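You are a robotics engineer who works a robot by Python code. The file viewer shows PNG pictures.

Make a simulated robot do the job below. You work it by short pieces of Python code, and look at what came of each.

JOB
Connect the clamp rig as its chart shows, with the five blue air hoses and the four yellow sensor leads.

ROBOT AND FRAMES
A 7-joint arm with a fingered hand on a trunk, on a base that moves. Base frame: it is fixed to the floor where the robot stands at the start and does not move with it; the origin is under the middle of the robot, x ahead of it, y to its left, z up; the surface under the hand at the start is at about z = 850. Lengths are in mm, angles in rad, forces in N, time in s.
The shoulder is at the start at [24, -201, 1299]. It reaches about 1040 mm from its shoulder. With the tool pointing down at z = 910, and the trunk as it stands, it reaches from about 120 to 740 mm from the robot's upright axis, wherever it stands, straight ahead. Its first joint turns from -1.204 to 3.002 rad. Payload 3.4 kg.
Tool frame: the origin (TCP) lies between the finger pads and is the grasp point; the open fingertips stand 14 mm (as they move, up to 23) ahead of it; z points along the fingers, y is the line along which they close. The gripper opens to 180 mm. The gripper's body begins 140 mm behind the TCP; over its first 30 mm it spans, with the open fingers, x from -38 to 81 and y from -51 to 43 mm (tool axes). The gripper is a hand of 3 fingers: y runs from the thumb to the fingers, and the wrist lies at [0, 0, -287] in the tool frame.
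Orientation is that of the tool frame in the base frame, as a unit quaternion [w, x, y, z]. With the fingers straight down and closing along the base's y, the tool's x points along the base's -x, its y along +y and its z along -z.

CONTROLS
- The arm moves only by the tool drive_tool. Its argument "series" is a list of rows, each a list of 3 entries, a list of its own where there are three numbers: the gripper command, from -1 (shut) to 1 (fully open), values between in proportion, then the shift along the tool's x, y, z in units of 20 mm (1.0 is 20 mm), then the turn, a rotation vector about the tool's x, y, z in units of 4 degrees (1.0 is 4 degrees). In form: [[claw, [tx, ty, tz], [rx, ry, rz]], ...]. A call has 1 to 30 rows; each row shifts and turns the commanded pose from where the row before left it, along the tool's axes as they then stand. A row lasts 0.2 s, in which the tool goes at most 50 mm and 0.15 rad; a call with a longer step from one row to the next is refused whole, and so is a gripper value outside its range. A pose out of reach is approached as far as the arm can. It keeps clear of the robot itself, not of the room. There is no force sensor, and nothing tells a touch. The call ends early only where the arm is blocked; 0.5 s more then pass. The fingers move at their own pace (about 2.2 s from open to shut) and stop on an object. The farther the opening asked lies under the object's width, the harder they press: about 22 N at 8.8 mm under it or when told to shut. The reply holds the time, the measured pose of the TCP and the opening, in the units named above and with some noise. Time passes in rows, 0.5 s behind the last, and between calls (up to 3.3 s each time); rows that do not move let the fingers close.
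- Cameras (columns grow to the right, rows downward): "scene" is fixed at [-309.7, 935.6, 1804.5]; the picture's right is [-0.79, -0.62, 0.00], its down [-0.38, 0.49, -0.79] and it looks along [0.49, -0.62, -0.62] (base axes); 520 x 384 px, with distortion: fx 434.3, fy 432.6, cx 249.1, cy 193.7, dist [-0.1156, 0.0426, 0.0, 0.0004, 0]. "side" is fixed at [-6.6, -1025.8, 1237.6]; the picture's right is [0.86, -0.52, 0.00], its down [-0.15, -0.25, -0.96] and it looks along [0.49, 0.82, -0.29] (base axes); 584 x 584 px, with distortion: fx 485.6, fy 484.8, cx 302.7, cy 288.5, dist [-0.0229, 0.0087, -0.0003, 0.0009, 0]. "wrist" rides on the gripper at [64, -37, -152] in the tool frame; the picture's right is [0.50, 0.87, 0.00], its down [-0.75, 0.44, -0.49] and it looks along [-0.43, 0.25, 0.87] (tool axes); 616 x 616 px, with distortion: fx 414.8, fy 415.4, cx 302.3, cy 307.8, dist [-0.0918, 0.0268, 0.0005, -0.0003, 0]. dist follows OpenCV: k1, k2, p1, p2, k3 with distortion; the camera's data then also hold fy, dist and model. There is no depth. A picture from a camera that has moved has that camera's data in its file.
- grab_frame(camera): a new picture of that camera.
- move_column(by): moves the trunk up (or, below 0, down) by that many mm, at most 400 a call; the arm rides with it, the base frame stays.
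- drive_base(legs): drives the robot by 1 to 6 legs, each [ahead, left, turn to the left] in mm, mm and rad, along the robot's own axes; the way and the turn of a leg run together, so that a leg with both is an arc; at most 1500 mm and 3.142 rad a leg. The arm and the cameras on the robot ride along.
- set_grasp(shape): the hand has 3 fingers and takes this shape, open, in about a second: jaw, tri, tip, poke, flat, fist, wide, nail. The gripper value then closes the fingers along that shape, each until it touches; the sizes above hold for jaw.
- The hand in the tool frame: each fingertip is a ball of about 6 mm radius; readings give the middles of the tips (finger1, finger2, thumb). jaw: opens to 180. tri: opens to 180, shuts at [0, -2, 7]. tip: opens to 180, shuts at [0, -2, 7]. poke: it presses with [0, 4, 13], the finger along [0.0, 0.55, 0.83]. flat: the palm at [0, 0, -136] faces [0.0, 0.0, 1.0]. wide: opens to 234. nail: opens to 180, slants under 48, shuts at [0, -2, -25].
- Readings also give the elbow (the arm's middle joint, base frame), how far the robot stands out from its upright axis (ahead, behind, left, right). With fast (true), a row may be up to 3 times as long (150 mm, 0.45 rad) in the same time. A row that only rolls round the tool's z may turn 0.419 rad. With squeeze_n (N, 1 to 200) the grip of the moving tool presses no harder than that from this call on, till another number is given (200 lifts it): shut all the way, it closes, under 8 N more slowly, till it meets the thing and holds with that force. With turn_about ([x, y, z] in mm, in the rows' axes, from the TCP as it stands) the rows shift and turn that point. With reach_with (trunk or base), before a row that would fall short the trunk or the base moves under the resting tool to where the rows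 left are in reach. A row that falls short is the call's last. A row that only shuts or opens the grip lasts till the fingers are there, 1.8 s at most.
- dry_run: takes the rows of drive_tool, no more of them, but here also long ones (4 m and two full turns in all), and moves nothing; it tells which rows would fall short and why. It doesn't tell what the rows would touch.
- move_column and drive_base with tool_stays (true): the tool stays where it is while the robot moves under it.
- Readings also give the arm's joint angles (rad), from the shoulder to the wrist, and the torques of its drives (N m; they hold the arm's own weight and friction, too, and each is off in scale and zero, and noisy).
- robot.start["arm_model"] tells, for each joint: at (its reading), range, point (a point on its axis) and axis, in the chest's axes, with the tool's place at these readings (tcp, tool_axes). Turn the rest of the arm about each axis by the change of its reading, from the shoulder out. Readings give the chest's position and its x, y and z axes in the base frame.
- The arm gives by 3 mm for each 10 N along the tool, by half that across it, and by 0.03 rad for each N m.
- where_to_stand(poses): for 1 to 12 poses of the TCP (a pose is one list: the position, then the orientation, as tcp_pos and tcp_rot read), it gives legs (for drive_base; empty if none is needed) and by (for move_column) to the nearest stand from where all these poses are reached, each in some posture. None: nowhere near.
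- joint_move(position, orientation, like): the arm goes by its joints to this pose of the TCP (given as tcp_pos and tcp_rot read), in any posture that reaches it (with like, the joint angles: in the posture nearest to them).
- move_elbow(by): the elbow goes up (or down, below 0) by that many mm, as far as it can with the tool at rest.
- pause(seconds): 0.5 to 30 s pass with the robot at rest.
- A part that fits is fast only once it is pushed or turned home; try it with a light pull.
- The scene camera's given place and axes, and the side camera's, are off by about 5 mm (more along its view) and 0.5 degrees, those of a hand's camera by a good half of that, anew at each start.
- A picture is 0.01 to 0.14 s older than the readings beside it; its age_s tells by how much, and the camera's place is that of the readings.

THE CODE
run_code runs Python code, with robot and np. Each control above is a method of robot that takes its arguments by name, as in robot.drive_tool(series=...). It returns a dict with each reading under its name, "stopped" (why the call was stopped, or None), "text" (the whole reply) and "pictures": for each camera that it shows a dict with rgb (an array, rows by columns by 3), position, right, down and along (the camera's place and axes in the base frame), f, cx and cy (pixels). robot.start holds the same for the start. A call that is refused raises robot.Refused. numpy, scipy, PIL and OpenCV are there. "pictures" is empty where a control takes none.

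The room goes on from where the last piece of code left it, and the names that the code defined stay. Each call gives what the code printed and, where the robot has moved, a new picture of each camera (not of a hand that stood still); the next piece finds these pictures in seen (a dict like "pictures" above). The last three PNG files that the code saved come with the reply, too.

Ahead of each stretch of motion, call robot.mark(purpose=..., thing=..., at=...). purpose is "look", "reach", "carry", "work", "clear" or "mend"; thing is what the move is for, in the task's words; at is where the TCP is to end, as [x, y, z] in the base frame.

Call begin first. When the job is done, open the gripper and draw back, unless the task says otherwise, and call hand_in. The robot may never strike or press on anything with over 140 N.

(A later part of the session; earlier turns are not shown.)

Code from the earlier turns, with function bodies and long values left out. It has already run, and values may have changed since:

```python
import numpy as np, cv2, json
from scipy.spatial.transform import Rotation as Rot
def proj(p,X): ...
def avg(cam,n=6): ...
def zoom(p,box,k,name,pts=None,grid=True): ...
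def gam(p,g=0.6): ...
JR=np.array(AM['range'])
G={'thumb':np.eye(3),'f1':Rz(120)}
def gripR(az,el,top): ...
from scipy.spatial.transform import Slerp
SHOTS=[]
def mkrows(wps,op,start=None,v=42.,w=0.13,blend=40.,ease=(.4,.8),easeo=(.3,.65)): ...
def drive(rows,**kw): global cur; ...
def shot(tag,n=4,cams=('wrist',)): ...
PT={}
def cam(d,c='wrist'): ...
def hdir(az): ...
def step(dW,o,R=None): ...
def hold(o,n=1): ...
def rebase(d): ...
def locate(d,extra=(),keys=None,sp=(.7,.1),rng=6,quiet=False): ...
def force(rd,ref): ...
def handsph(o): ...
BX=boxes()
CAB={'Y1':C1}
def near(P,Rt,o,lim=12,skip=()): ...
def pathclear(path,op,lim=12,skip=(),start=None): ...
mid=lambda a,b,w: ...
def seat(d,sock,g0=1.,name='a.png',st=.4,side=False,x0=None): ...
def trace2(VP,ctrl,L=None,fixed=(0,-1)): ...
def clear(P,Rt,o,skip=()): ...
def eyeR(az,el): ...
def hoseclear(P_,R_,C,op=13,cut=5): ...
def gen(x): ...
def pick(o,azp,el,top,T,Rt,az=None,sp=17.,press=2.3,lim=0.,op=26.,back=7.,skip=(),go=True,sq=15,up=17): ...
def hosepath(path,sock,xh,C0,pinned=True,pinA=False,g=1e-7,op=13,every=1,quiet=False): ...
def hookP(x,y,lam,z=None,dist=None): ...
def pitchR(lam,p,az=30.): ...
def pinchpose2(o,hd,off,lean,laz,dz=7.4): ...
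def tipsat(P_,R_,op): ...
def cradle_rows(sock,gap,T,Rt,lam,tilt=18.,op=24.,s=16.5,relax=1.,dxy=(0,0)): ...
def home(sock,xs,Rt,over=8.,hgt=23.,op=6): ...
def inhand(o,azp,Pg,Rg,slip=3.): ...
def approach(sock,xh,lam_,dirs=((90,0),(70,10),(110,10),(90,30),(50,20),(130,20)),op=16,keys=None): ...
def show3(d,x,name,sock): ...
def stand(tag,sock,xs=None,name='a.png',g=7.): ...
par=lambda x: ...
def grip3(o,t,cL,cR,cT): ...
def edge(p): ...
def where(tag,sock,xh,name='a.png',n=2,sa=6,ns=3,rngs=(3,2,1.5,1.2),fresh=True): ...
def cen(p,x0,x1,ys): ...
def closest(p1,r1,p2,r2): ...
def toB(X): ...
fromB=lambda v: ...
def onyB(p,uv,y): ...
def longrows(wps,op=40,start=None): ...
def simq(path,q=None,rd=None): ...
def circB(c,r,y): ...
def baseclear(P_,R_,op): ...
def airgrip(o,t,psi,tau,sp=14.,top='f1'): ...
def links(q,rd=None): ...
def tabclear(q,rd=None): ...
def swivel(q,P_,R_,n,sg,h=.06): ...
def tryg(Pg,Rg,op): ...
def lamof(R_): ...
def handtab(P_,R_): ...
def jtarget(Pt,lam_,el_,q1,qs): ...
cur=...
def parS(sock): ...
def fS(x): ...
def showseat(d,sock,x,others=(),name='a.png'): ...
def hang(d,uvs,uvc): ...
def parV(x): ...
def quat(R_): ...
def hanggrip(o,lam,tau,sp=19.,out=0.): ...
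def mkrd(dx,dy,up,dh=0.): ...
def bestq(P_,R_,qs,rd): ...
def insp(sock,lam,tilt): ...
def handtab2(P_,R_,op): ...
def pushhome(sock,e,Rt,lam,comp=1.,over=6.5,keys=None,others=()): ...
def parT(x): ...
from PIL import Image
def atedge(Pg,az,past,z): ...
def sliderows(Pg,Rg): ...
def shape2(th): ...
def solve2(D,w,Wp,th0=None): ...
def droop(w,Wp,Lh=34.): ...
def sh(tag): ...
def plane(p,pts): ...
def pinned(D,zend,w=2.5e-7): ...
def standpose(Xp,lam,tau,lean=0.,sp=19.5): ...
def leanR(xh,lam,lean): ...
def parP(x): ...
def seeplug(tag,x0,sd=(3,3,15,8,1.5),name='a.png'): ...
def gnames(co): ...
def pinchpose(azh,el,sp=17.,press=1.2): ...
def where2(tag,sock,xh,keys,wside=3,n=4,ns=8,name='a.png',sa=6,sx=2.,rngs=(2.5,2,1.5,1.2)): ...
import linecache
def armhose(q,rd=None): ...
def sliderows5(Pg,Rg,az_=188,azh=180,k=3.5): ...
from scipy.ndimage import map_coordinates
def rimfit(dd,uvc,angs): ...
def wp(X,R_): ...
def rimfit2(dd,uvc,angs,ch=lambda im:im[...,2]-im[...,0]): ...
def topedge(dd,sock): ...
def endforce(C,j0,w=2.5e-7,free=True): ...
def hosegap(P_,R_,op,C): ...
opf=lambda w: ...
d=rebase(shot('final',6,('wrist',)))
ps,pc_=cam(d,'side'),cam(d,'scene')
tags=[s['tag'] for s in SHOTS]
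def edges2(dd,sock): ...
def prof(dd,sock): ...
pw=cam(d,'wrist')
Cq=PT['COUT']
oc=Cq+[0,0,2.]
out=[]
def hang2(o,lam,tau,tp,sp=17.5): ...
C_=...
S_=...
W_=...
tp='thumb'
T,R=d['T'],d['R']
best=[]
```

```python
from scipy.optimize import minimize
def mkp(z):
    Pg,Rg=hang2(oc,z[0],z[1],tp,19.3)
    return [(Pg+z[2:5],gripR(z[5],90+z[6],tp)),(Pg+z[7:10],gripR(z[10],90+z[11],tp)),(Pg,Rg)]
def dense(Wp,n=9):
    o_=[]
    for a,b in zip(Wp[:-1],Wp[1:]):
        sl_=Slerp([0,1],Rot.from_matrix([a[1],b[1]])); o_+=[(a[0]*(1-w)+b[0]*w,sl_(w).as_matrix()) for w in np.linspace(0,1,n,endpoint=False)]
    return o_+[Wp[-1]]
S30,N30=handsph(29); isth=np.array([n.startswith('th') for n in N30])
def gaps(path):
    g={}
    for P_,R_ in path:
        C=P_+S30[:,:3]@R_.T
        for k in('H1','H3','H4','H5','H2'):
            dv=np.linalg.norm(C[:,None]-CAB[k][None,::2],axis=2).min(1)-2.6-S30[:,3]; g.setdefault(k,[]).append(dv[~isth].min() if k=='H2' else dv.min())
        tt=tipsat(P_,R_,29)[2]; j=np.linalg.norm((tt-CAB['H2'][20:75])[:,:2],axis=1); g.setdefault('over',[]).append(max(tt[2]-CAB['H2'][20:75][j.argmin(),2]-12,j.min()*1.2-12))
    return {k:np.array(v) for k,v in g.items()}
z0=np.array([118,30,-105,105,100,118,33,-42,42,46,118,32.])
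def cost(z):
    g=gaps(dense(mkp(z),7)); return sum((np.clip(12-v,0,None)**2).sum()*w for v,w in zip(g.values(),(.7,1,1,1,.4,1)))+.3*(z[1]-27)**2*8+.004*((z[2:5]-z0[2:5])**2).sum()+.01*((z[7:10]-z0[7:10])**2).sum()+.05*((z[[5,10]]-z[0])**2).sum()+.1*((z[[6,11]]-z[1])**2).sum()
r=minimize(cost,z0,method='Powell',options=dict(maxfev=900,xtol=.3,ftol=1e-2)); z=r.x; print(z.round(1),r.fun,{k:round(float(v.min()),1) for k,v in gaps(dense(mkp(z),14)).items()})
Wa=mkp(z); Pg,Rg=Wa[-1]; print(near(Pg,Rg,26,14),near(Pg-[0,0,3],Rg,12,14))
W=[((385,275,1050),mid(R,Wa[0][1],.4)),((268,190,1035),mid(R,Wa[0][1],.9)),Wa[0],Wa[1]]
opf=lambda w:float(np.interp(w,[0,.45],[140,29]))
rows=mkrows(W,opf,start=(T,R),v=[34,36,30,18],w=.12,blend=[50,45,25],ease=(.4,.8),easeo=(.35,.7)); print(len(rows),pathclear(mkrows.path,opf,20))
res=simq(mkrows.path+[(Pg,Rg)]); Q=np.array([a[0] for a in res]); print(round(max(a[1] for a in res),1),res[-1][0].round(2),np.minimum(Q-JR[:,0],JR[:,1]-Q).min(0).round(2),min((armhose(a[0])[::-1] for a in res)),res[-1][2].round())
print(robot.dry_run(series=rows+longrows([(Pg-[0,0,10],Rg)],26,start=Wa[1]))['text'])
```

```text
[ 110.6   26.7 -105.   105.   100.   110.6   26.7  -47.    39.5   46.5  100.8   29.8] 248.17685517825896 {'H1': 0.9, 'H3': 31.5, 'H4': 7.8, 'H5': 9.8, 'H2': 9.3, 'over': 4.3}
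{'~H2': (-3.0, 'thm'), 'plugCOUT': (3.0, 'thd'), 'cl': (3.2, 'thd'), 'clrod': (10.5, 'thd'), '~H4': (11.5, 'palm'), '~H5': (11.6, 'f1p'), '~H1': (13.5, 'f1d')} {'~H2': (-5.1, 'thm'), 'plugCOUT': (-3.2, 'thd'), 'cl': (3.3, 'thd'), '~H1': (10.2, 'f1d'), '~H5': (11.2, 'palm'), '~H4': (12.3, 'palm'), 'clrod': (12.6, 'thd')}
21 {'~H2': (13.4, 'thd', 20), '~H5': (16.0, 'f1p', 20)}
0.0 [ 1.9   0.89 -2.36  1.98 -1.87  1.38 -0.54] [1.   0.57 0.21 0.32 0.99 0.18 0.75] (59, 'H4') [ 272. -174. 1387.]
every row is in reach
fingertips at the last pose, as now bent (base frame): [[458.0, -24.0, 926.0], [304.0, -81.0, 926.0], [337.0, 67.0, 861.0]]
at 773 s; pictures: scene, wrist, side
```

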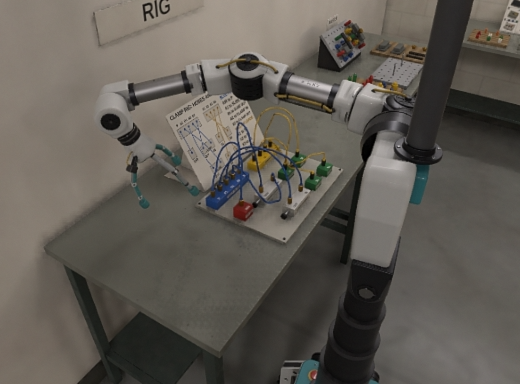

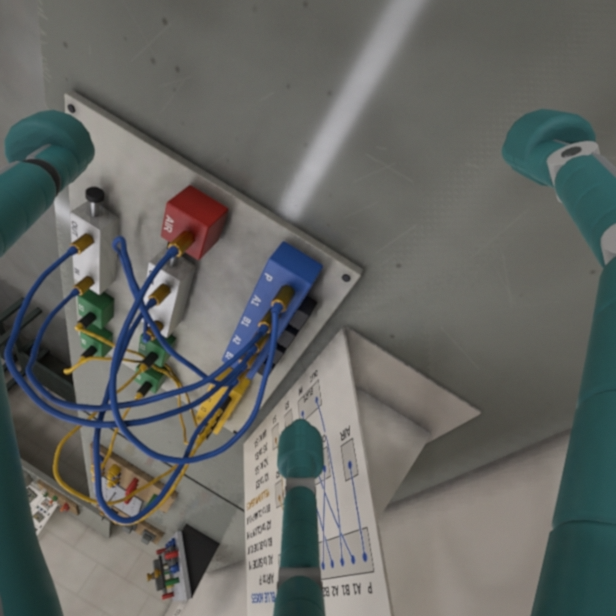

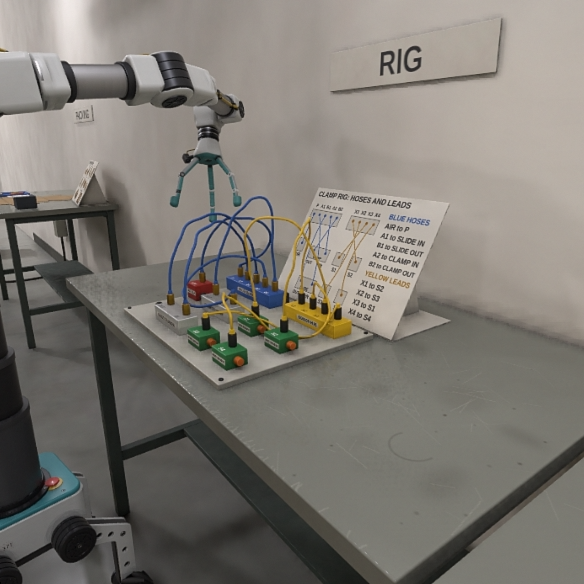

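```python
robot.mark(purpose='mend',thing='blue air hose plug at CLAMP OUT, which stands 2 mm proud',at=np.round(Pg).tolist())
drive(rows+hold(29,1))
d=rebase(shot('COUT_in1',6,('wrist',))); d['side']=avg('side',8)[0]; d['scene']=avg('scene',8)[0]; T,Rt,pc=locate(d,keys=[]); print(T-Wa[1][0],np.degrees(Rot.from_matrix(Rt.T@Wa[1][1]).magnitude()))
xs=seat(d,'COUT',g0=2,st=3,side=True,x0=[2,0,0,0,0]); print(xs)
zoom(gam(pc,.8),(0,0,616,616),2,'b.png',np.vstack([proj(pc,CAB[k][::4]) for k in('H1','H2')]))
```

```text
t 778.1 stopped None tcp [318.9, 30.6, 966.4] [0.258, 0.962, 0.089, 0.026] open 28.4 tips [[18.0, 10.0, 8.1], [-17.8, 10.5, 7.5], [-0.3, -20.7, 7.0]]
   q [1.843, 0.763, -2.203, 2.025, -1.731, 1.597, -0.243] tq [18.11, -1.84, 7.99, 0.77, 0.51, 0.33, 0.18] elbow [292.7, -138.4, 1390.1] chest [-122.9, 206.7, 1331.6]
locate [] shift [ 0. -0. -0.] turn [0. 0. 0.] res 
[-1.49  0.71 -0.25] 0.3366680130238727
fit [ 1.57 -0.99  0.14 -0.56  0.01] n [93, 23] med 0.18 sd [0.58 0.56 1.42 0.19 0.63]
[ 1.57 -0.99  0.14 -0.56  0.01]
at 778 s; pictures: scene, wrist, side, a.png, b.png
```

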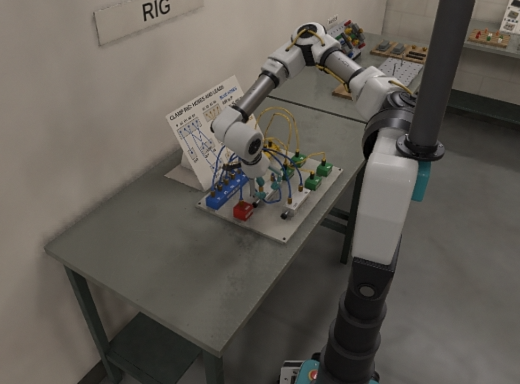

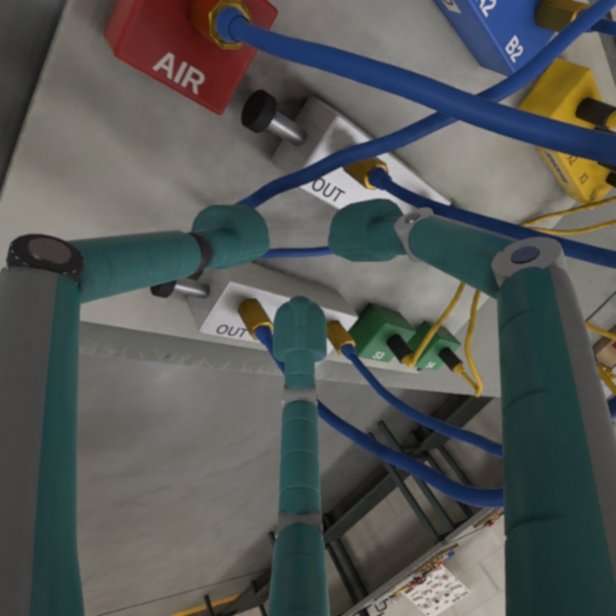

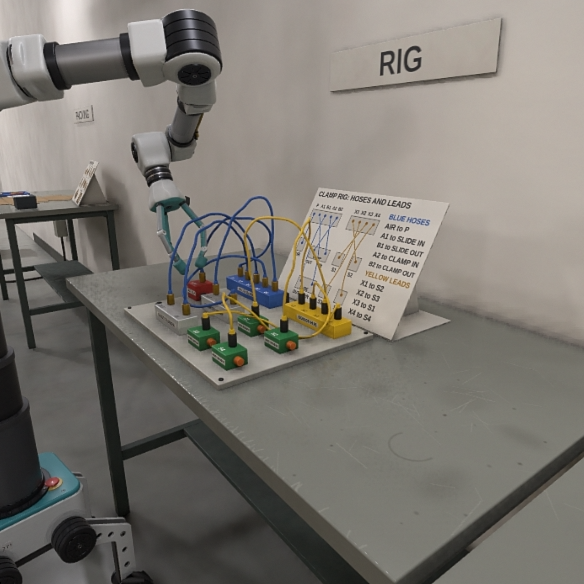

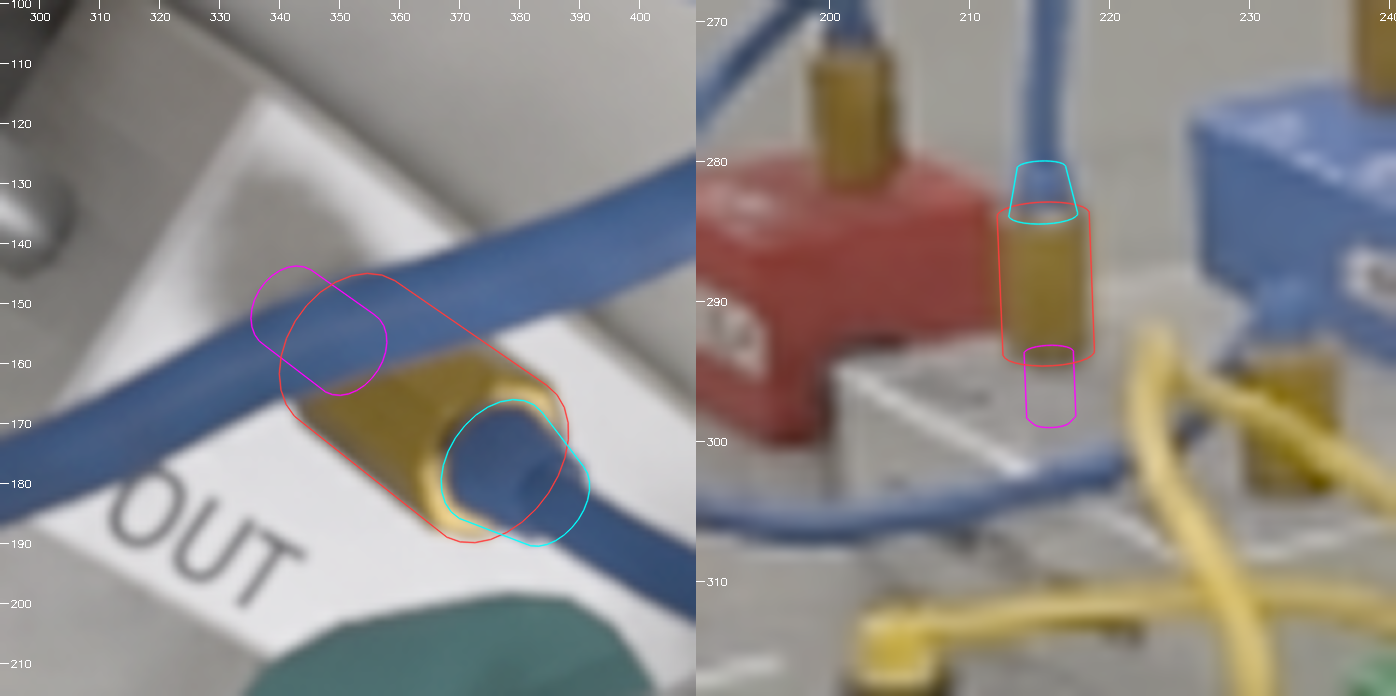

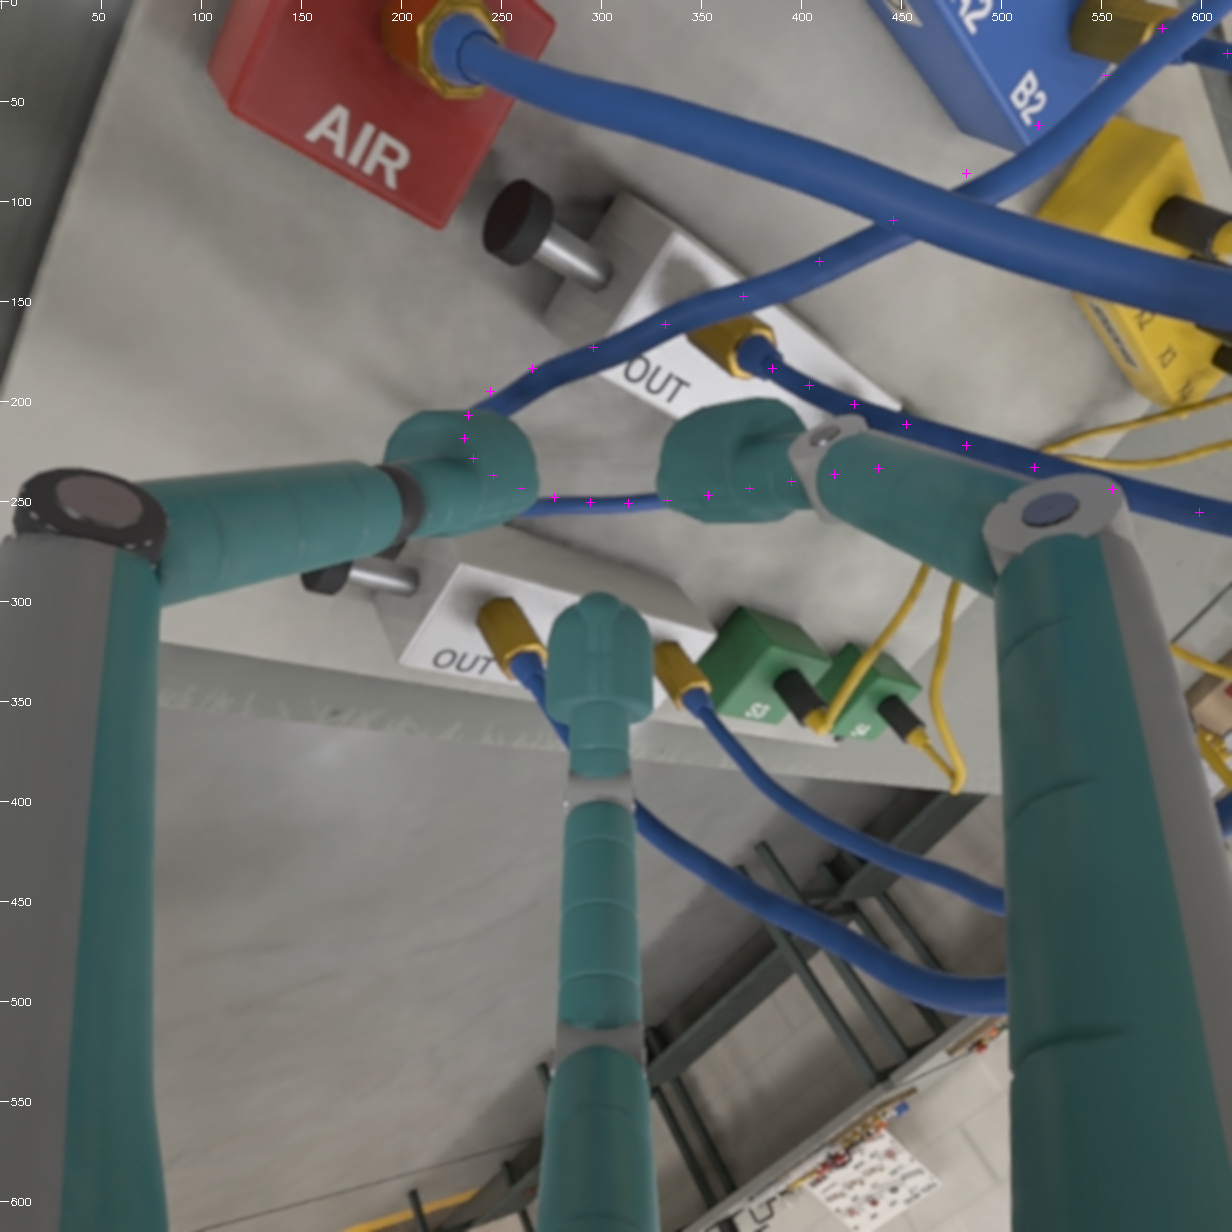

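```python
pw2=pc; W2=[(390,186),(410,197.5),(440,209),(470,219),(510,230),(560,243),(610,256)]
CAB['H1']=trace2([(pc_,C_),(ps,S_),(pw,W_),(pw2,W2),(pw2,W2)],[Cq+[0,0,33.4],(374,-11,975),(388,-10,1020),(408,-12,1060),(438,-20,1095),(470,-32,1115),(492,-42,1090),(497,-47,1035),(497,-51,980),PT['B2']+[0,0,31.6]],L=425); print(CAB['H1'][:40:5].round().tolist())
oc=Cq+[0,0,1.7]
def mkp2(z):
    Pg,Rg=hang2(oc,z[0],z[1],tp,19.3)
    return [(T,Rt),(Pg+z[2:5],gripR(z[5],90+z[6],tp)),(Pg,Rg)]
z0=np.array([110,27,-10,20,20,108,28.])
def cost2(z):
    path=dense(mkp2(z),8); g=gaps(path); pl=np.array([clear(P_,R_,29)['plugCOUT'][0] for P_,R_ in path[6:]])
    return sum((np.clip(12-v,0,None)**2).sum()*w for v,w in zip(g.values(),(1.5,1,1,1,.4,1)))+3*(np.clip(5,0,None)-pl).clip(0).__pow__(2).sum()+2.4*(z[1]-27)**2+.02*((z[2:5]-z0[2:5])**2).sum()+.05*(z[5]-z[0])**2+.1*(z[6]-z[1])**2
r=minimize(cost2,z0,method='Powell',options=dict(maxfev=600,xtol=.3,ftol=1e-2)); z=r.x; print(z.round(1),r.fun,{k:round(float(v.min()),1) for k,v in gaps(dense(mkp2(z),14)).items()})
Wb=mkp2(z); Pg,Rg=Wb[-1]; lam=z[0]
opf=lambda w:float(np.interp(w,[0,.8,1],[29,29,26]))
rows=mkrows(Wb[1:],opf,start=(T,Rt),v=[15,9],w=.06,blend=10,ease=(.5,),easeo=(.4,.75)); print(len(rows),pathclear(mkrows.path,opf,20,start=(T,Rt)))
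print(robot.dry_run(series=rows+[step([0,0,-12],26,Rg)])['text'])
```

```text
length 429.0 cost 32
[[368.0, -12.0, 930.0], [370.0, -11.0, 948.0], [373.0, -11.0, 966.0], [378.0, -11.0, 983.0], [384.0, -11.0, 1000.0], [390.0, -12.0, 1017.0], [397.0, -13.0, 1034.0], [404.0, -15.0, 1050.0]]
[116.9  27.  -17.8  20.6  18.5 112.   23.6] 840.6972136593929 {'H1': 5.6, 'H3': 34.6, 'H4': 5.5, 'H5': 8.9, 'H2': 5.7, 'over': 1.5}
9 {'~H2': (-8.0, 'thd', 3), '~H5': (8.9, 'f1p', 3), '~H4': (5.8, 'f2p', 3), '~H1': (5.7, 'f1d', 5), 'plugCOUT': (1.5, 'f1d', 6), 'cl': (2.7, 'thd', 8), 'clrod': (10.4, 'thd', 8)}
every row is in reach
fingertips at the last pose, as now bent (base frame): [[388.0, -13.0, 905.0], [356.0, -30.0, 907.0], [360.0, 4.0, 892.0]]
at 778 s; pictures: scene, wrist, side
```

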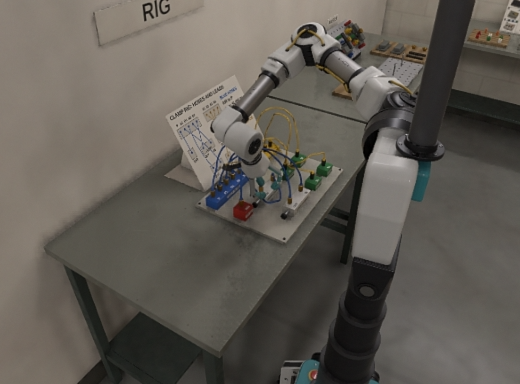

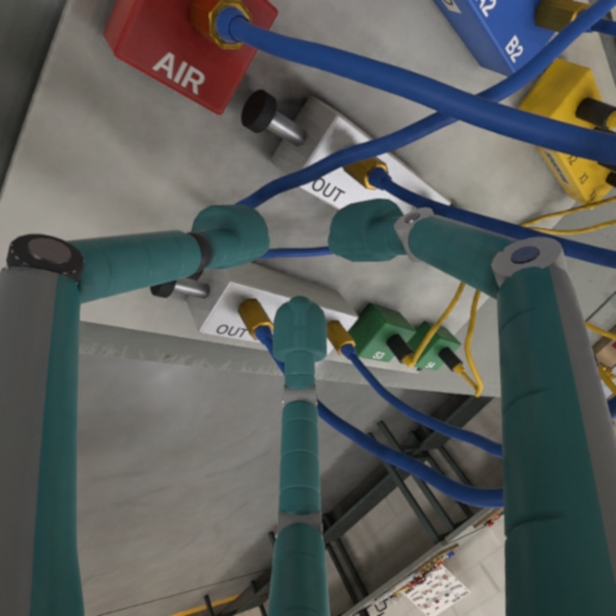

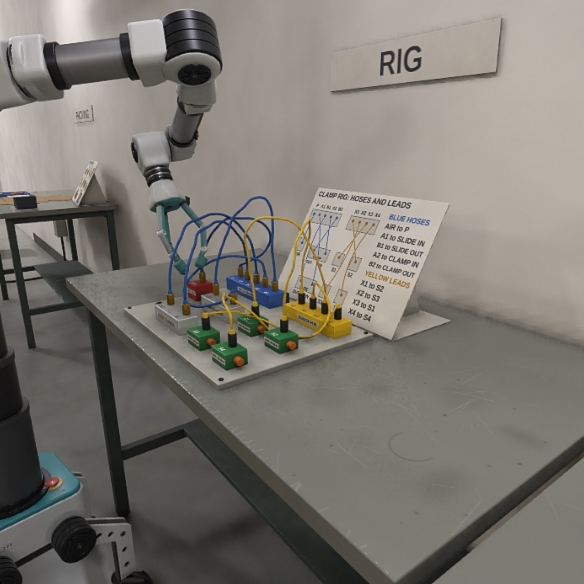

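```python
z[2:5]=[-15.5,21.5,20]; Wb=mkp2(z); Pg,Rg=Wb[-1]
rows=mkrows(Wb[1:],opf,start=(T,Rt),v=[15,9],w=.06,blend=10,ease=(.5,),easeo=(.4,.75)); print(len(rows),pathclear(mkrows.path,opf,20,start=(T,Rt)))
ref=dict(cur); drive(rows+hold(26,1))
d=rebase(shot('COUT_in2',6,('wrist',))); d['side']=avg('side',8)[0]; d['scene']=avg('scene',8)[0]; T,Rt,pc=locate(d,keys=[]); print(T-Pg,force(cur,ref),np.round(T+np.array(cur['fingertips'])@Rt.T-Cq,1))
xs=seat(d,'COUT',g0=1.7,st=3,side=True,x0=[1.7,0,0,0,0]); print(xs)
ps2,pc2=cam(d,'side'),cam(d,'scene')
Image.fromarray(np.hstack([zoom(gam(pc2,.65),(215,130,305,220),9,None),zoom(gam(ps2,.8),(165,225,255,315),9,None)])).save('b.png')
```

```text
9 {'~H2': (-7.5, 'thd', 3), '~H5': (7.1, 'f1p', 3), '~H4': (6.5, 'f2p', 3), '~H1': (7.0, 'f1d', 5), 'plugCOUT': (2.7, 'f1d', 6), 'cl': (2.7, 'thd', 8), 'clrod': (10.4, 'thd', 8)}
t 780.4 stopped None tcp [366.0, -10.4, 920.4] [0.224, 0.947, 0.224, 0.053] open 26.2 tips [[17.5, 10.5, 8.2], [-16.0, 9.3, 6.7], [0.4, -19.4, 7.1]]
   q [1.772, 0.951, -2.187, 2.018, -1.97, 1.482, -0.623] tq [16.78, -1.31, 7.99, 1.64, 0.37, 0.13, 0.06] elbow [257.1, -197.0, 1356.3] chest [-123.1, 206.1, 1328.7]
locate [] shift [0. 0. 0.] turn [0. 0. 0.] res 
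[-0.58 -0.7   1.07] [-0.11 -0.1   1.86] [[ 19.7  -2.1  22.1]
 [-11.1 -15.5  22.9]
 [ -7.8  14.6   9.7]]
fit [ 2.71 -0.51 -0.29  0.07  0.49] n [151, 14] med 0.46 sd [0.63 0.4  0.64 0.14 0.46]
[ 2.71 -0.51 -0.29  0.07  0.49]
at 780 s; pictures: scene, wrist, side, a.png, b.png
```

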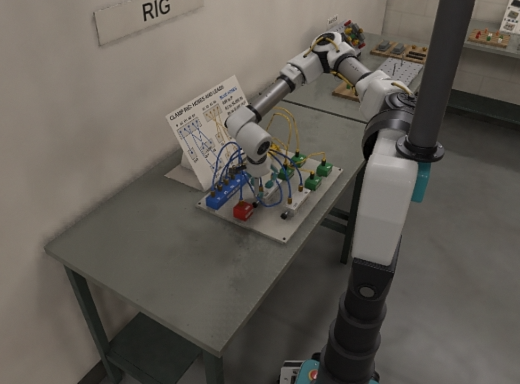

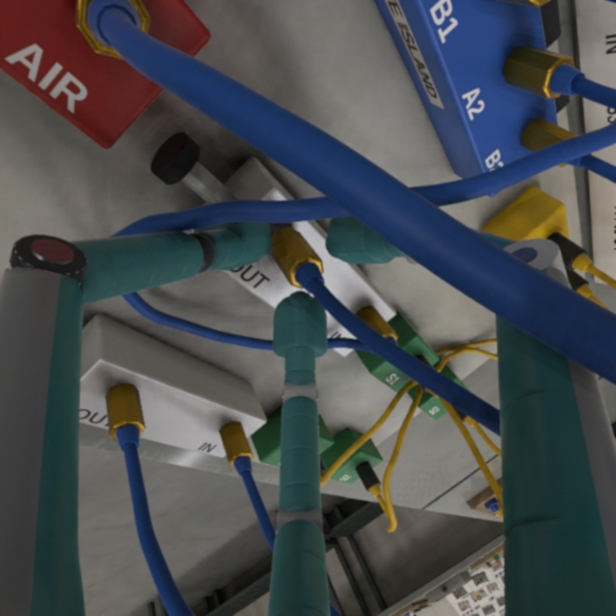

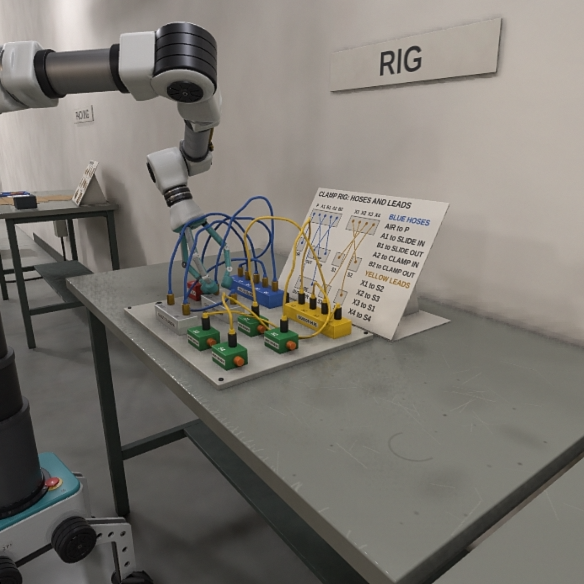

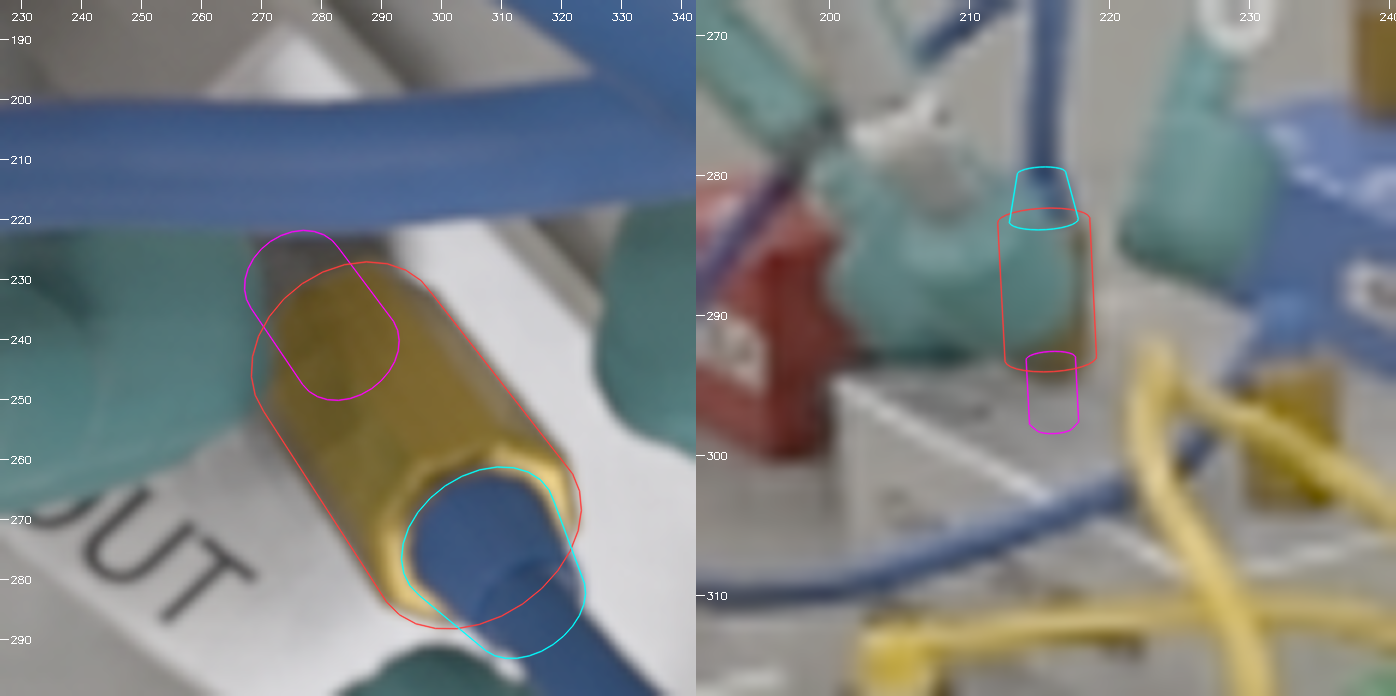

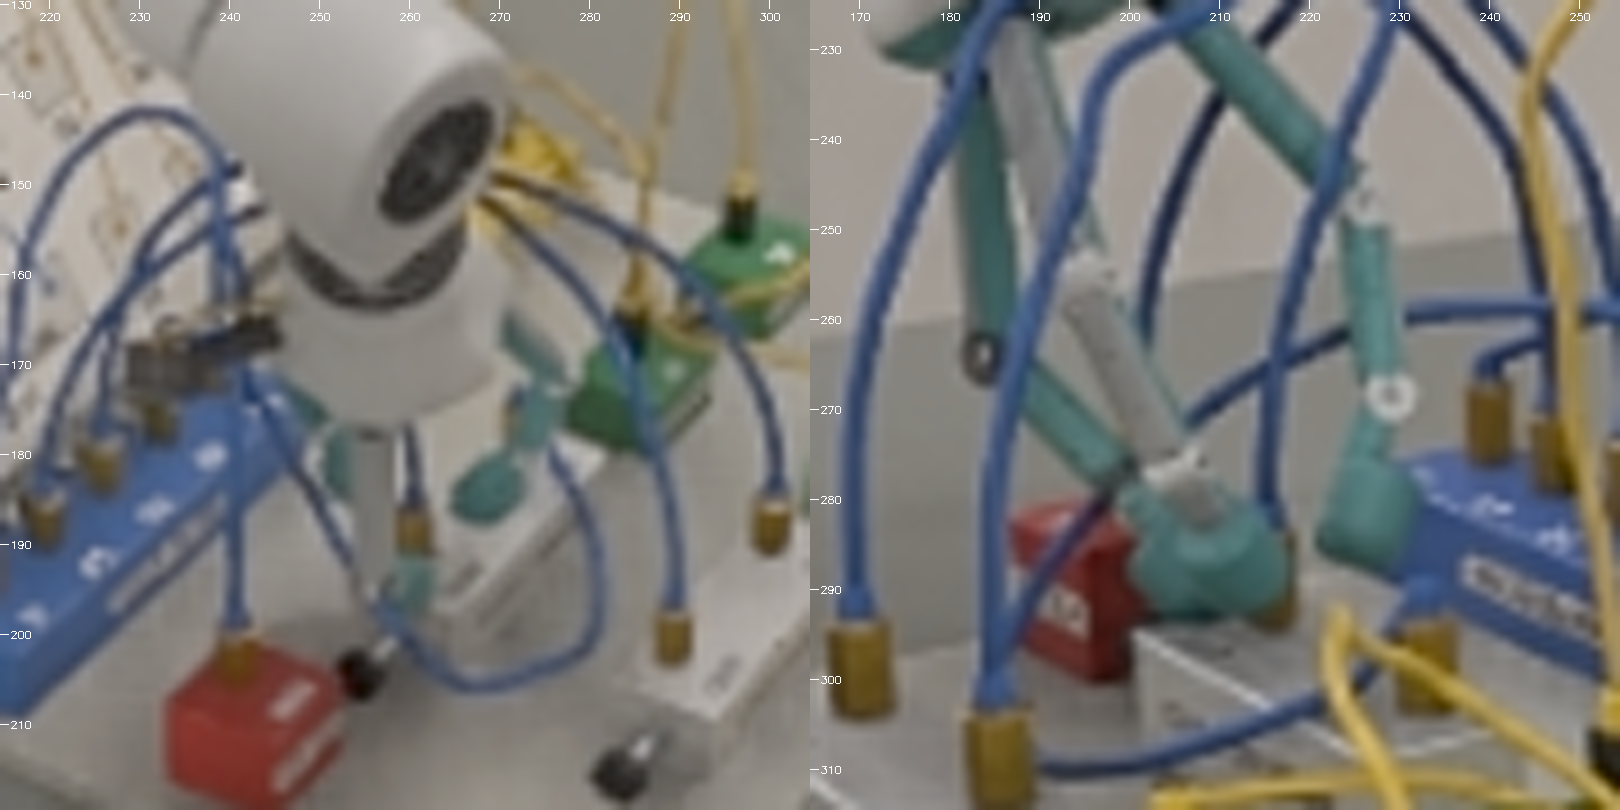

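```python
drive([step([.4,.4,-.3],20.5,Rt),step([0,0,0],20.5,Rt)]+hold(8,2),squeeze_n=18); OP=8
d1=rebase(shot('COUT_grip',3,('wrist','side'))); T1,R1,_=locate(d1,keys=[],quiet=True); print(np.round(T1+np.array(cur['fingertips'])@R1.T-Cq,1)); xs=seat(d1,'COUT',g0=1.7,st=3,side=False,x0=[1.7,0,0,0,0],name='b.png')
ref=dict(cur); c_=hdir(lam+180)*1.6
if np.hypot(*np.array(cur['fingertips'])[:,:2].T).min()>7.5:
    drive([step(c_*cw+[0,0,-w],OP,Rt) for w,cw in zip((1.8,2.4,2.6,2.),(.25,.35,.3,.1))],squeeze_n=22); print('F',force(cur,ref))
    d=rebase(shot('COUT_home2',6,('wrist',))); d['side']=avg('side',8)[0]; T,Rt,pc=locate(d,keys=[]); print(T-T1,np.round(T+np.array(cur['fingertips'])@Rt.T-Cq,1)); showseat(d,'COUT',[0]*5,['CIN'])
    print(seat(d,'COUT',g0=.5,st=3,side=False,name=None))
```

```text
t 782.1 stopped None tcp [366.9, -9.5, 919.1] [0.223, 0.947, 0.224, 0.053] open 16.3 tips [[10.2, 7.1, 6.7], [-8.7, 6.0, 5.8], [0.2, -11.9, 6.0]]
   q [1.77, 0.948, -2.185, 2.016, -1.969, 1.48, -0.621] tq [18.32, -0.75, 8.5, 1.86, 0.31, 0.75, 0.09] elbow [257.1, -197.0, 1356.3] chest [-122.8, 206.1, 1328.7]
[[11.9 -1.1 19.7]
 [-5.6 -8.4 20. ]
 [-4.8  9.9 11.9]]
fit [ 1.88  1.42 -3.08  0.19 -0.23] n [102] med 0.35 sd [0.87 0.41 0.86 0.16 0.59]
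t 783.5 stopped None tcp [366.8, -9.3, 916.3] [0.223, 0.947, 0.225, 0.054] open 17.4 tips [[9.0, 9.1, 6.6], [-9.1, 6.3, 6.1], [0.2, -10.1, 3.9]]
   q [1.758, 0.948, -2.185, 2.005, -1.977, 1.47, -0.625] tq [13.57, -0.12, 5.08, 0.2, -0.47, -0.25, 0.08] elbow [258.2, -197.6, 1356.2] chest [-125.6, 207.9, 1327.7]
F [-3.19  2.5  14.14]
locate [] shift [ 0.  0. -0.] turn [0. 0. 0.] res 
[ 0.23  0.55 -2.73] [[11.8 -2.7 18. ]
 [-5.6 -8.4 17.2]
 [-4.3  9.8 11.8]]
fit [ 0.91  0.07 -1.03  0.38 -0.25] n [98] med 0.33 sd [0.83 0.4  0.98 0.14 0.61]
[ 0.91  0.07 -1.03  0.38 -0.25]
at 784 s; pictures: scene, wrist, side, b.png, a.png
```

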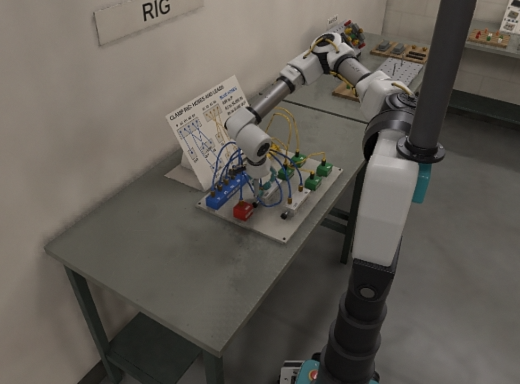

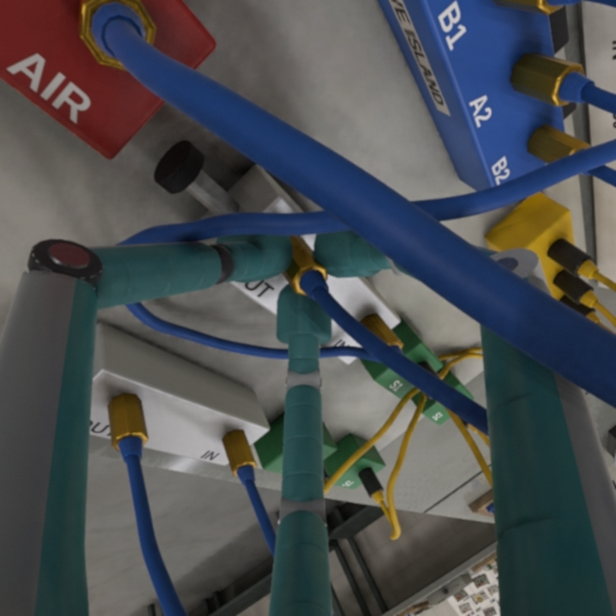

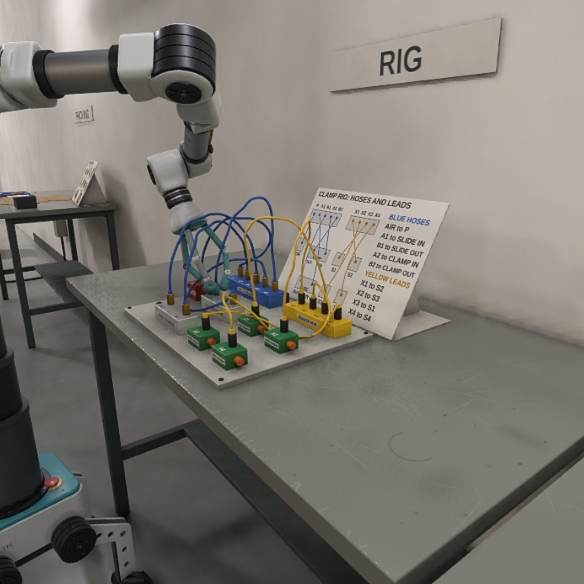

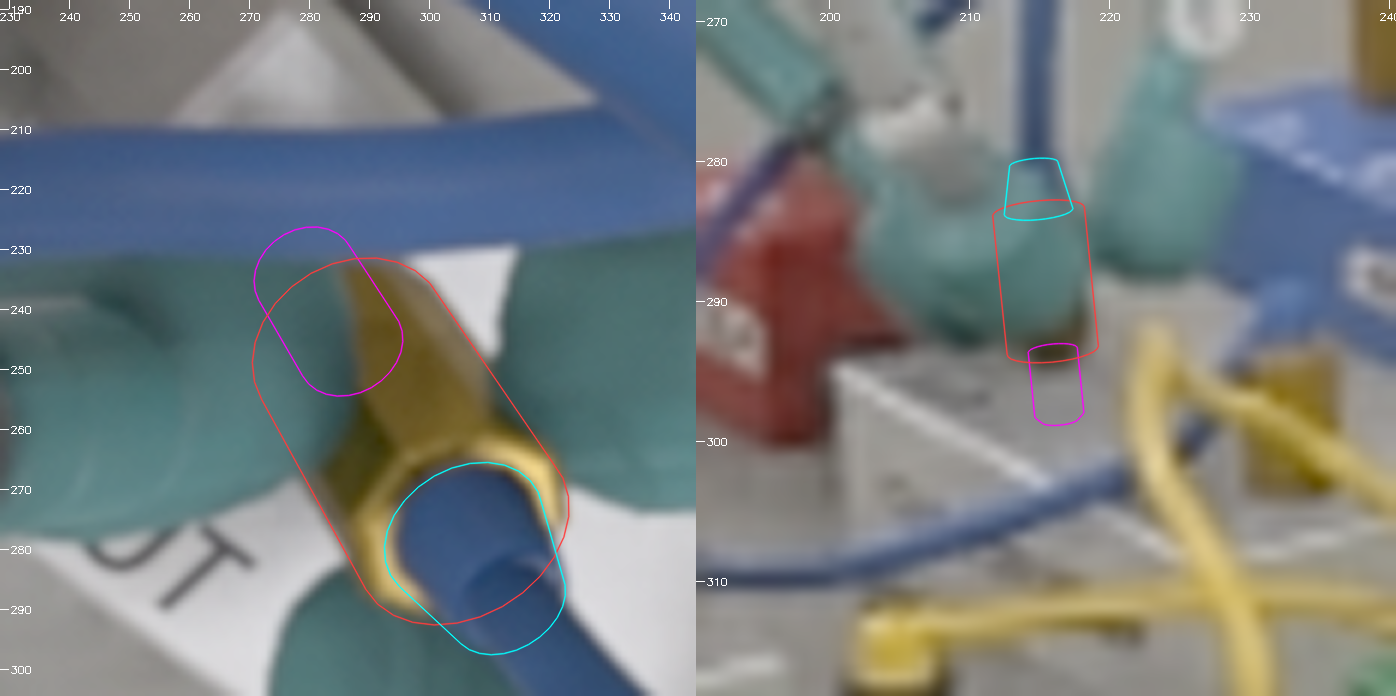

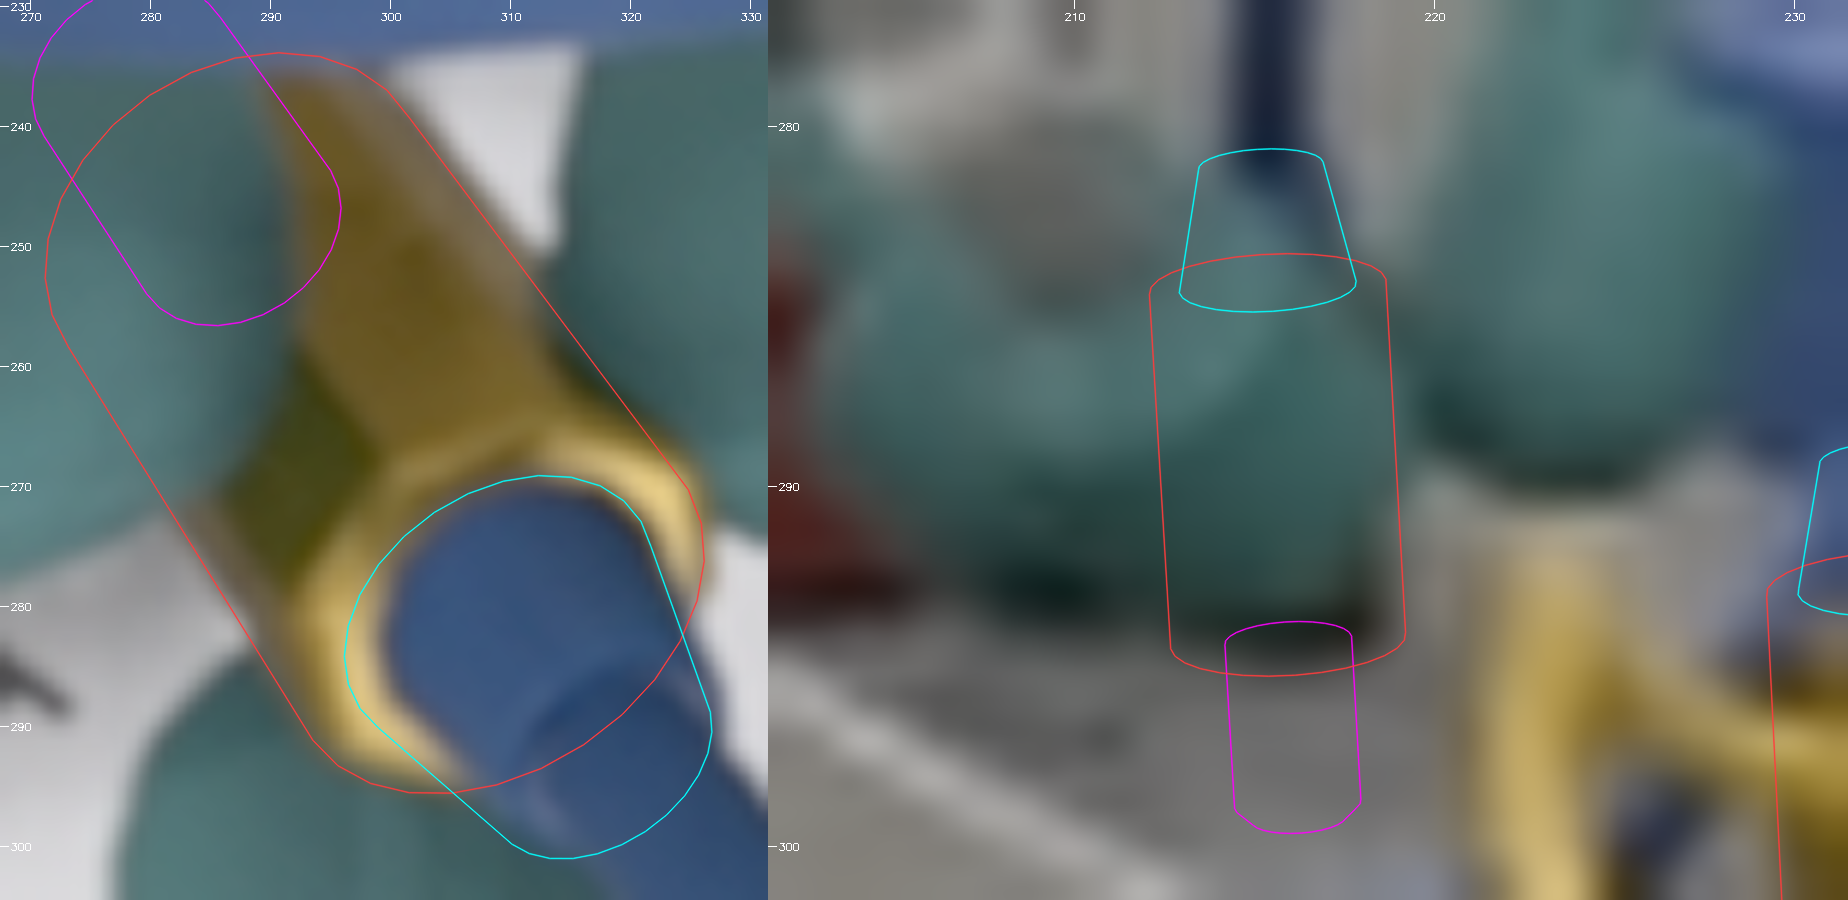

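```python
d['side']=avg('side',16)[0]
np.set_printoptions(linewidth=200)
for tg in('H1_lie','H1_h10','final','COUT_in1','COUT_in2','COUT_grip','COUT_home2'):
    im=sh(tg)['side']['rgb'].astype(float); L=im.mean(2); print(tg.ljust(11),np.round(L[291:299,215:218].mean(1)).astype(int),' boot',np.round(L[277:286,216:218].mean(1)).astype(int))
Image.fromarray(np.hstack([zoom(gam(sh(tg)['side'],.7),(208,274,224,300),22,None) for tg in('H1_lie','final','COUT_in2','COUT_grip','COUT_home2')])).save('a.png')
```

```text
H1_lie      [ 56  52  52  48  65 101 114 112]  boot [59 61 61 55 56 66 60 57 80]
H1_h10      [ 53  52  52  47  66 104 113 112]  boot [68 67 67 54 58 76 68 63 81]
final       [ 53  51  51  47  81 112 116 114]  boot [87 86 85 74 76 69 64 95 70]
COUT_in1    [ 50  49  49  46  73 102 109 106]  boot [90 88 87 77 75 68 62 89 67]
COUT_in2    [51 39 36 36 58 86 93 92]  boot [84 82 80 67 63 56 54 73 71]
COUT_grip   [49 36 24 23 57 88 93 92]  boot [97 95 92 78 72 64 66 68 68]
COUT_home2  [52 48 40 22 49 82 90 89]  boot [69 71 68 67 58 58 63 68 72]
at 784 s; pictures: a.png
```

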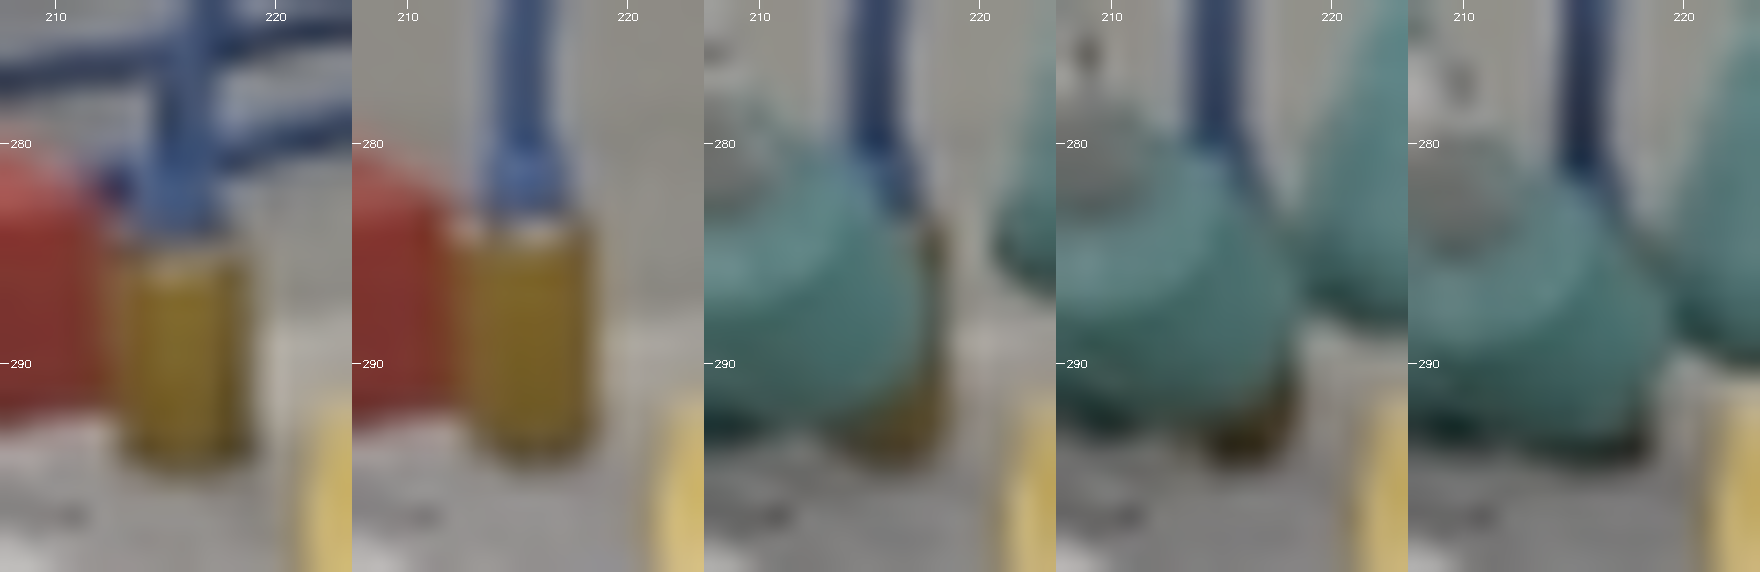

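```python
drive([step([-.3,.3,-1.6],OP,Rt)]); print('F',force(cur,ref))
d2=rebase(shot('COUT_home3',6,('wrist',))); d2['side']=avg('side',12)[0]; T2,R2,_=locate(d2,keys=[],quiet=True); print(T2-T,seat(d2,'COUT',g0=.5,st=3,side=False,name=None))
drive([step([-.3,.6,6.],OP,Rt),step([-.2,.4,6.],OP,Rt)]); print('F',force(cur,ref))
d=rebase(shot('COUT_pull',6,('wrist',))); d['side']=avg('side',12)[0]; T,Rt,pc=locate(d,keys=[],quiet=True); print(T-T2,np.round(T+np.array(cur['fingertips'])@Rt.T-Cq,1),seat(d,'COUT',g0=.5,st=3,side=False,name=None))
Image.fromarray(np.hstack([zoom(gam(sh(tg)['side'],.7),(208,274,224,300),22,None) for tg in('H1_lie','COUT_grip','COUT_home2','COUT_home3','COUT_pull')])).save('a.png')
```

```text
t 783.8 stopped None tcp [366.8, -9.3, 916.1] [0.223, 0.947, 0.225, 0.054] open 17.3 tips [[9.0, 9.1, 6.6], [-9.1, 6.3, 6.1], [0.2, -10.1, 3.9]]
   q [1.758, 0.948, -2.187, 2.005, -1.977, 1.47, -0.627] tq [13.6, -0.89, 5.18, 0.13, -0.61, -0.32, 0.14] elbow [258.2, -197.6, 1356.2] chest [-125.7, 208.0, 1327.7]
F [-3.64  2.29 14.22]
fit [ 0.73  0.09 -1.12  0.41 -0.26] n [98] med 0.34 sd [0.84 0.4  0.97 0.14 0.62]
[-0.02  0.   -0.25] [ 0.73  0.09 -1.12  0.41 -0.26]
t 784.6 stopped None tcp [366.4, -9.9, 917.2] [0.223, 0.947, 0.225, 0.052] open 16.5 tips [[9.9, 5.8, 7.3], [-9.8, 5.3, 6.2], [-0.3, -11.7, 4.7]]
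   q [1.763, 0.951, -2.183, 2.012, -1.972, 1.478, -0.627] tq [21.65, -1.38, 9.8, 1.04, -0.59, 1.69, 0.12] elbow [262.3, -200.1, 1360.1] chest [-122.8, 207.0, 1330.4]
F [-2.27  1.39 -6.5 ]
fit [-0.13  0.69 -3.07  0.22 -0.66] n [101] med 0.36 sd [0.89 0.4  0.94 0.13 0.62]
[ 0.27 -1.23  1.09] [[11.7 -1.1 16.7]
 [-6.3 -9.1 17.5]
 [-5.   9.3 11.2]] [-0.13  0.69 -3.07  0.22 -0.66]
at 785 s; pictures: scene, wrist, side, a.png
```

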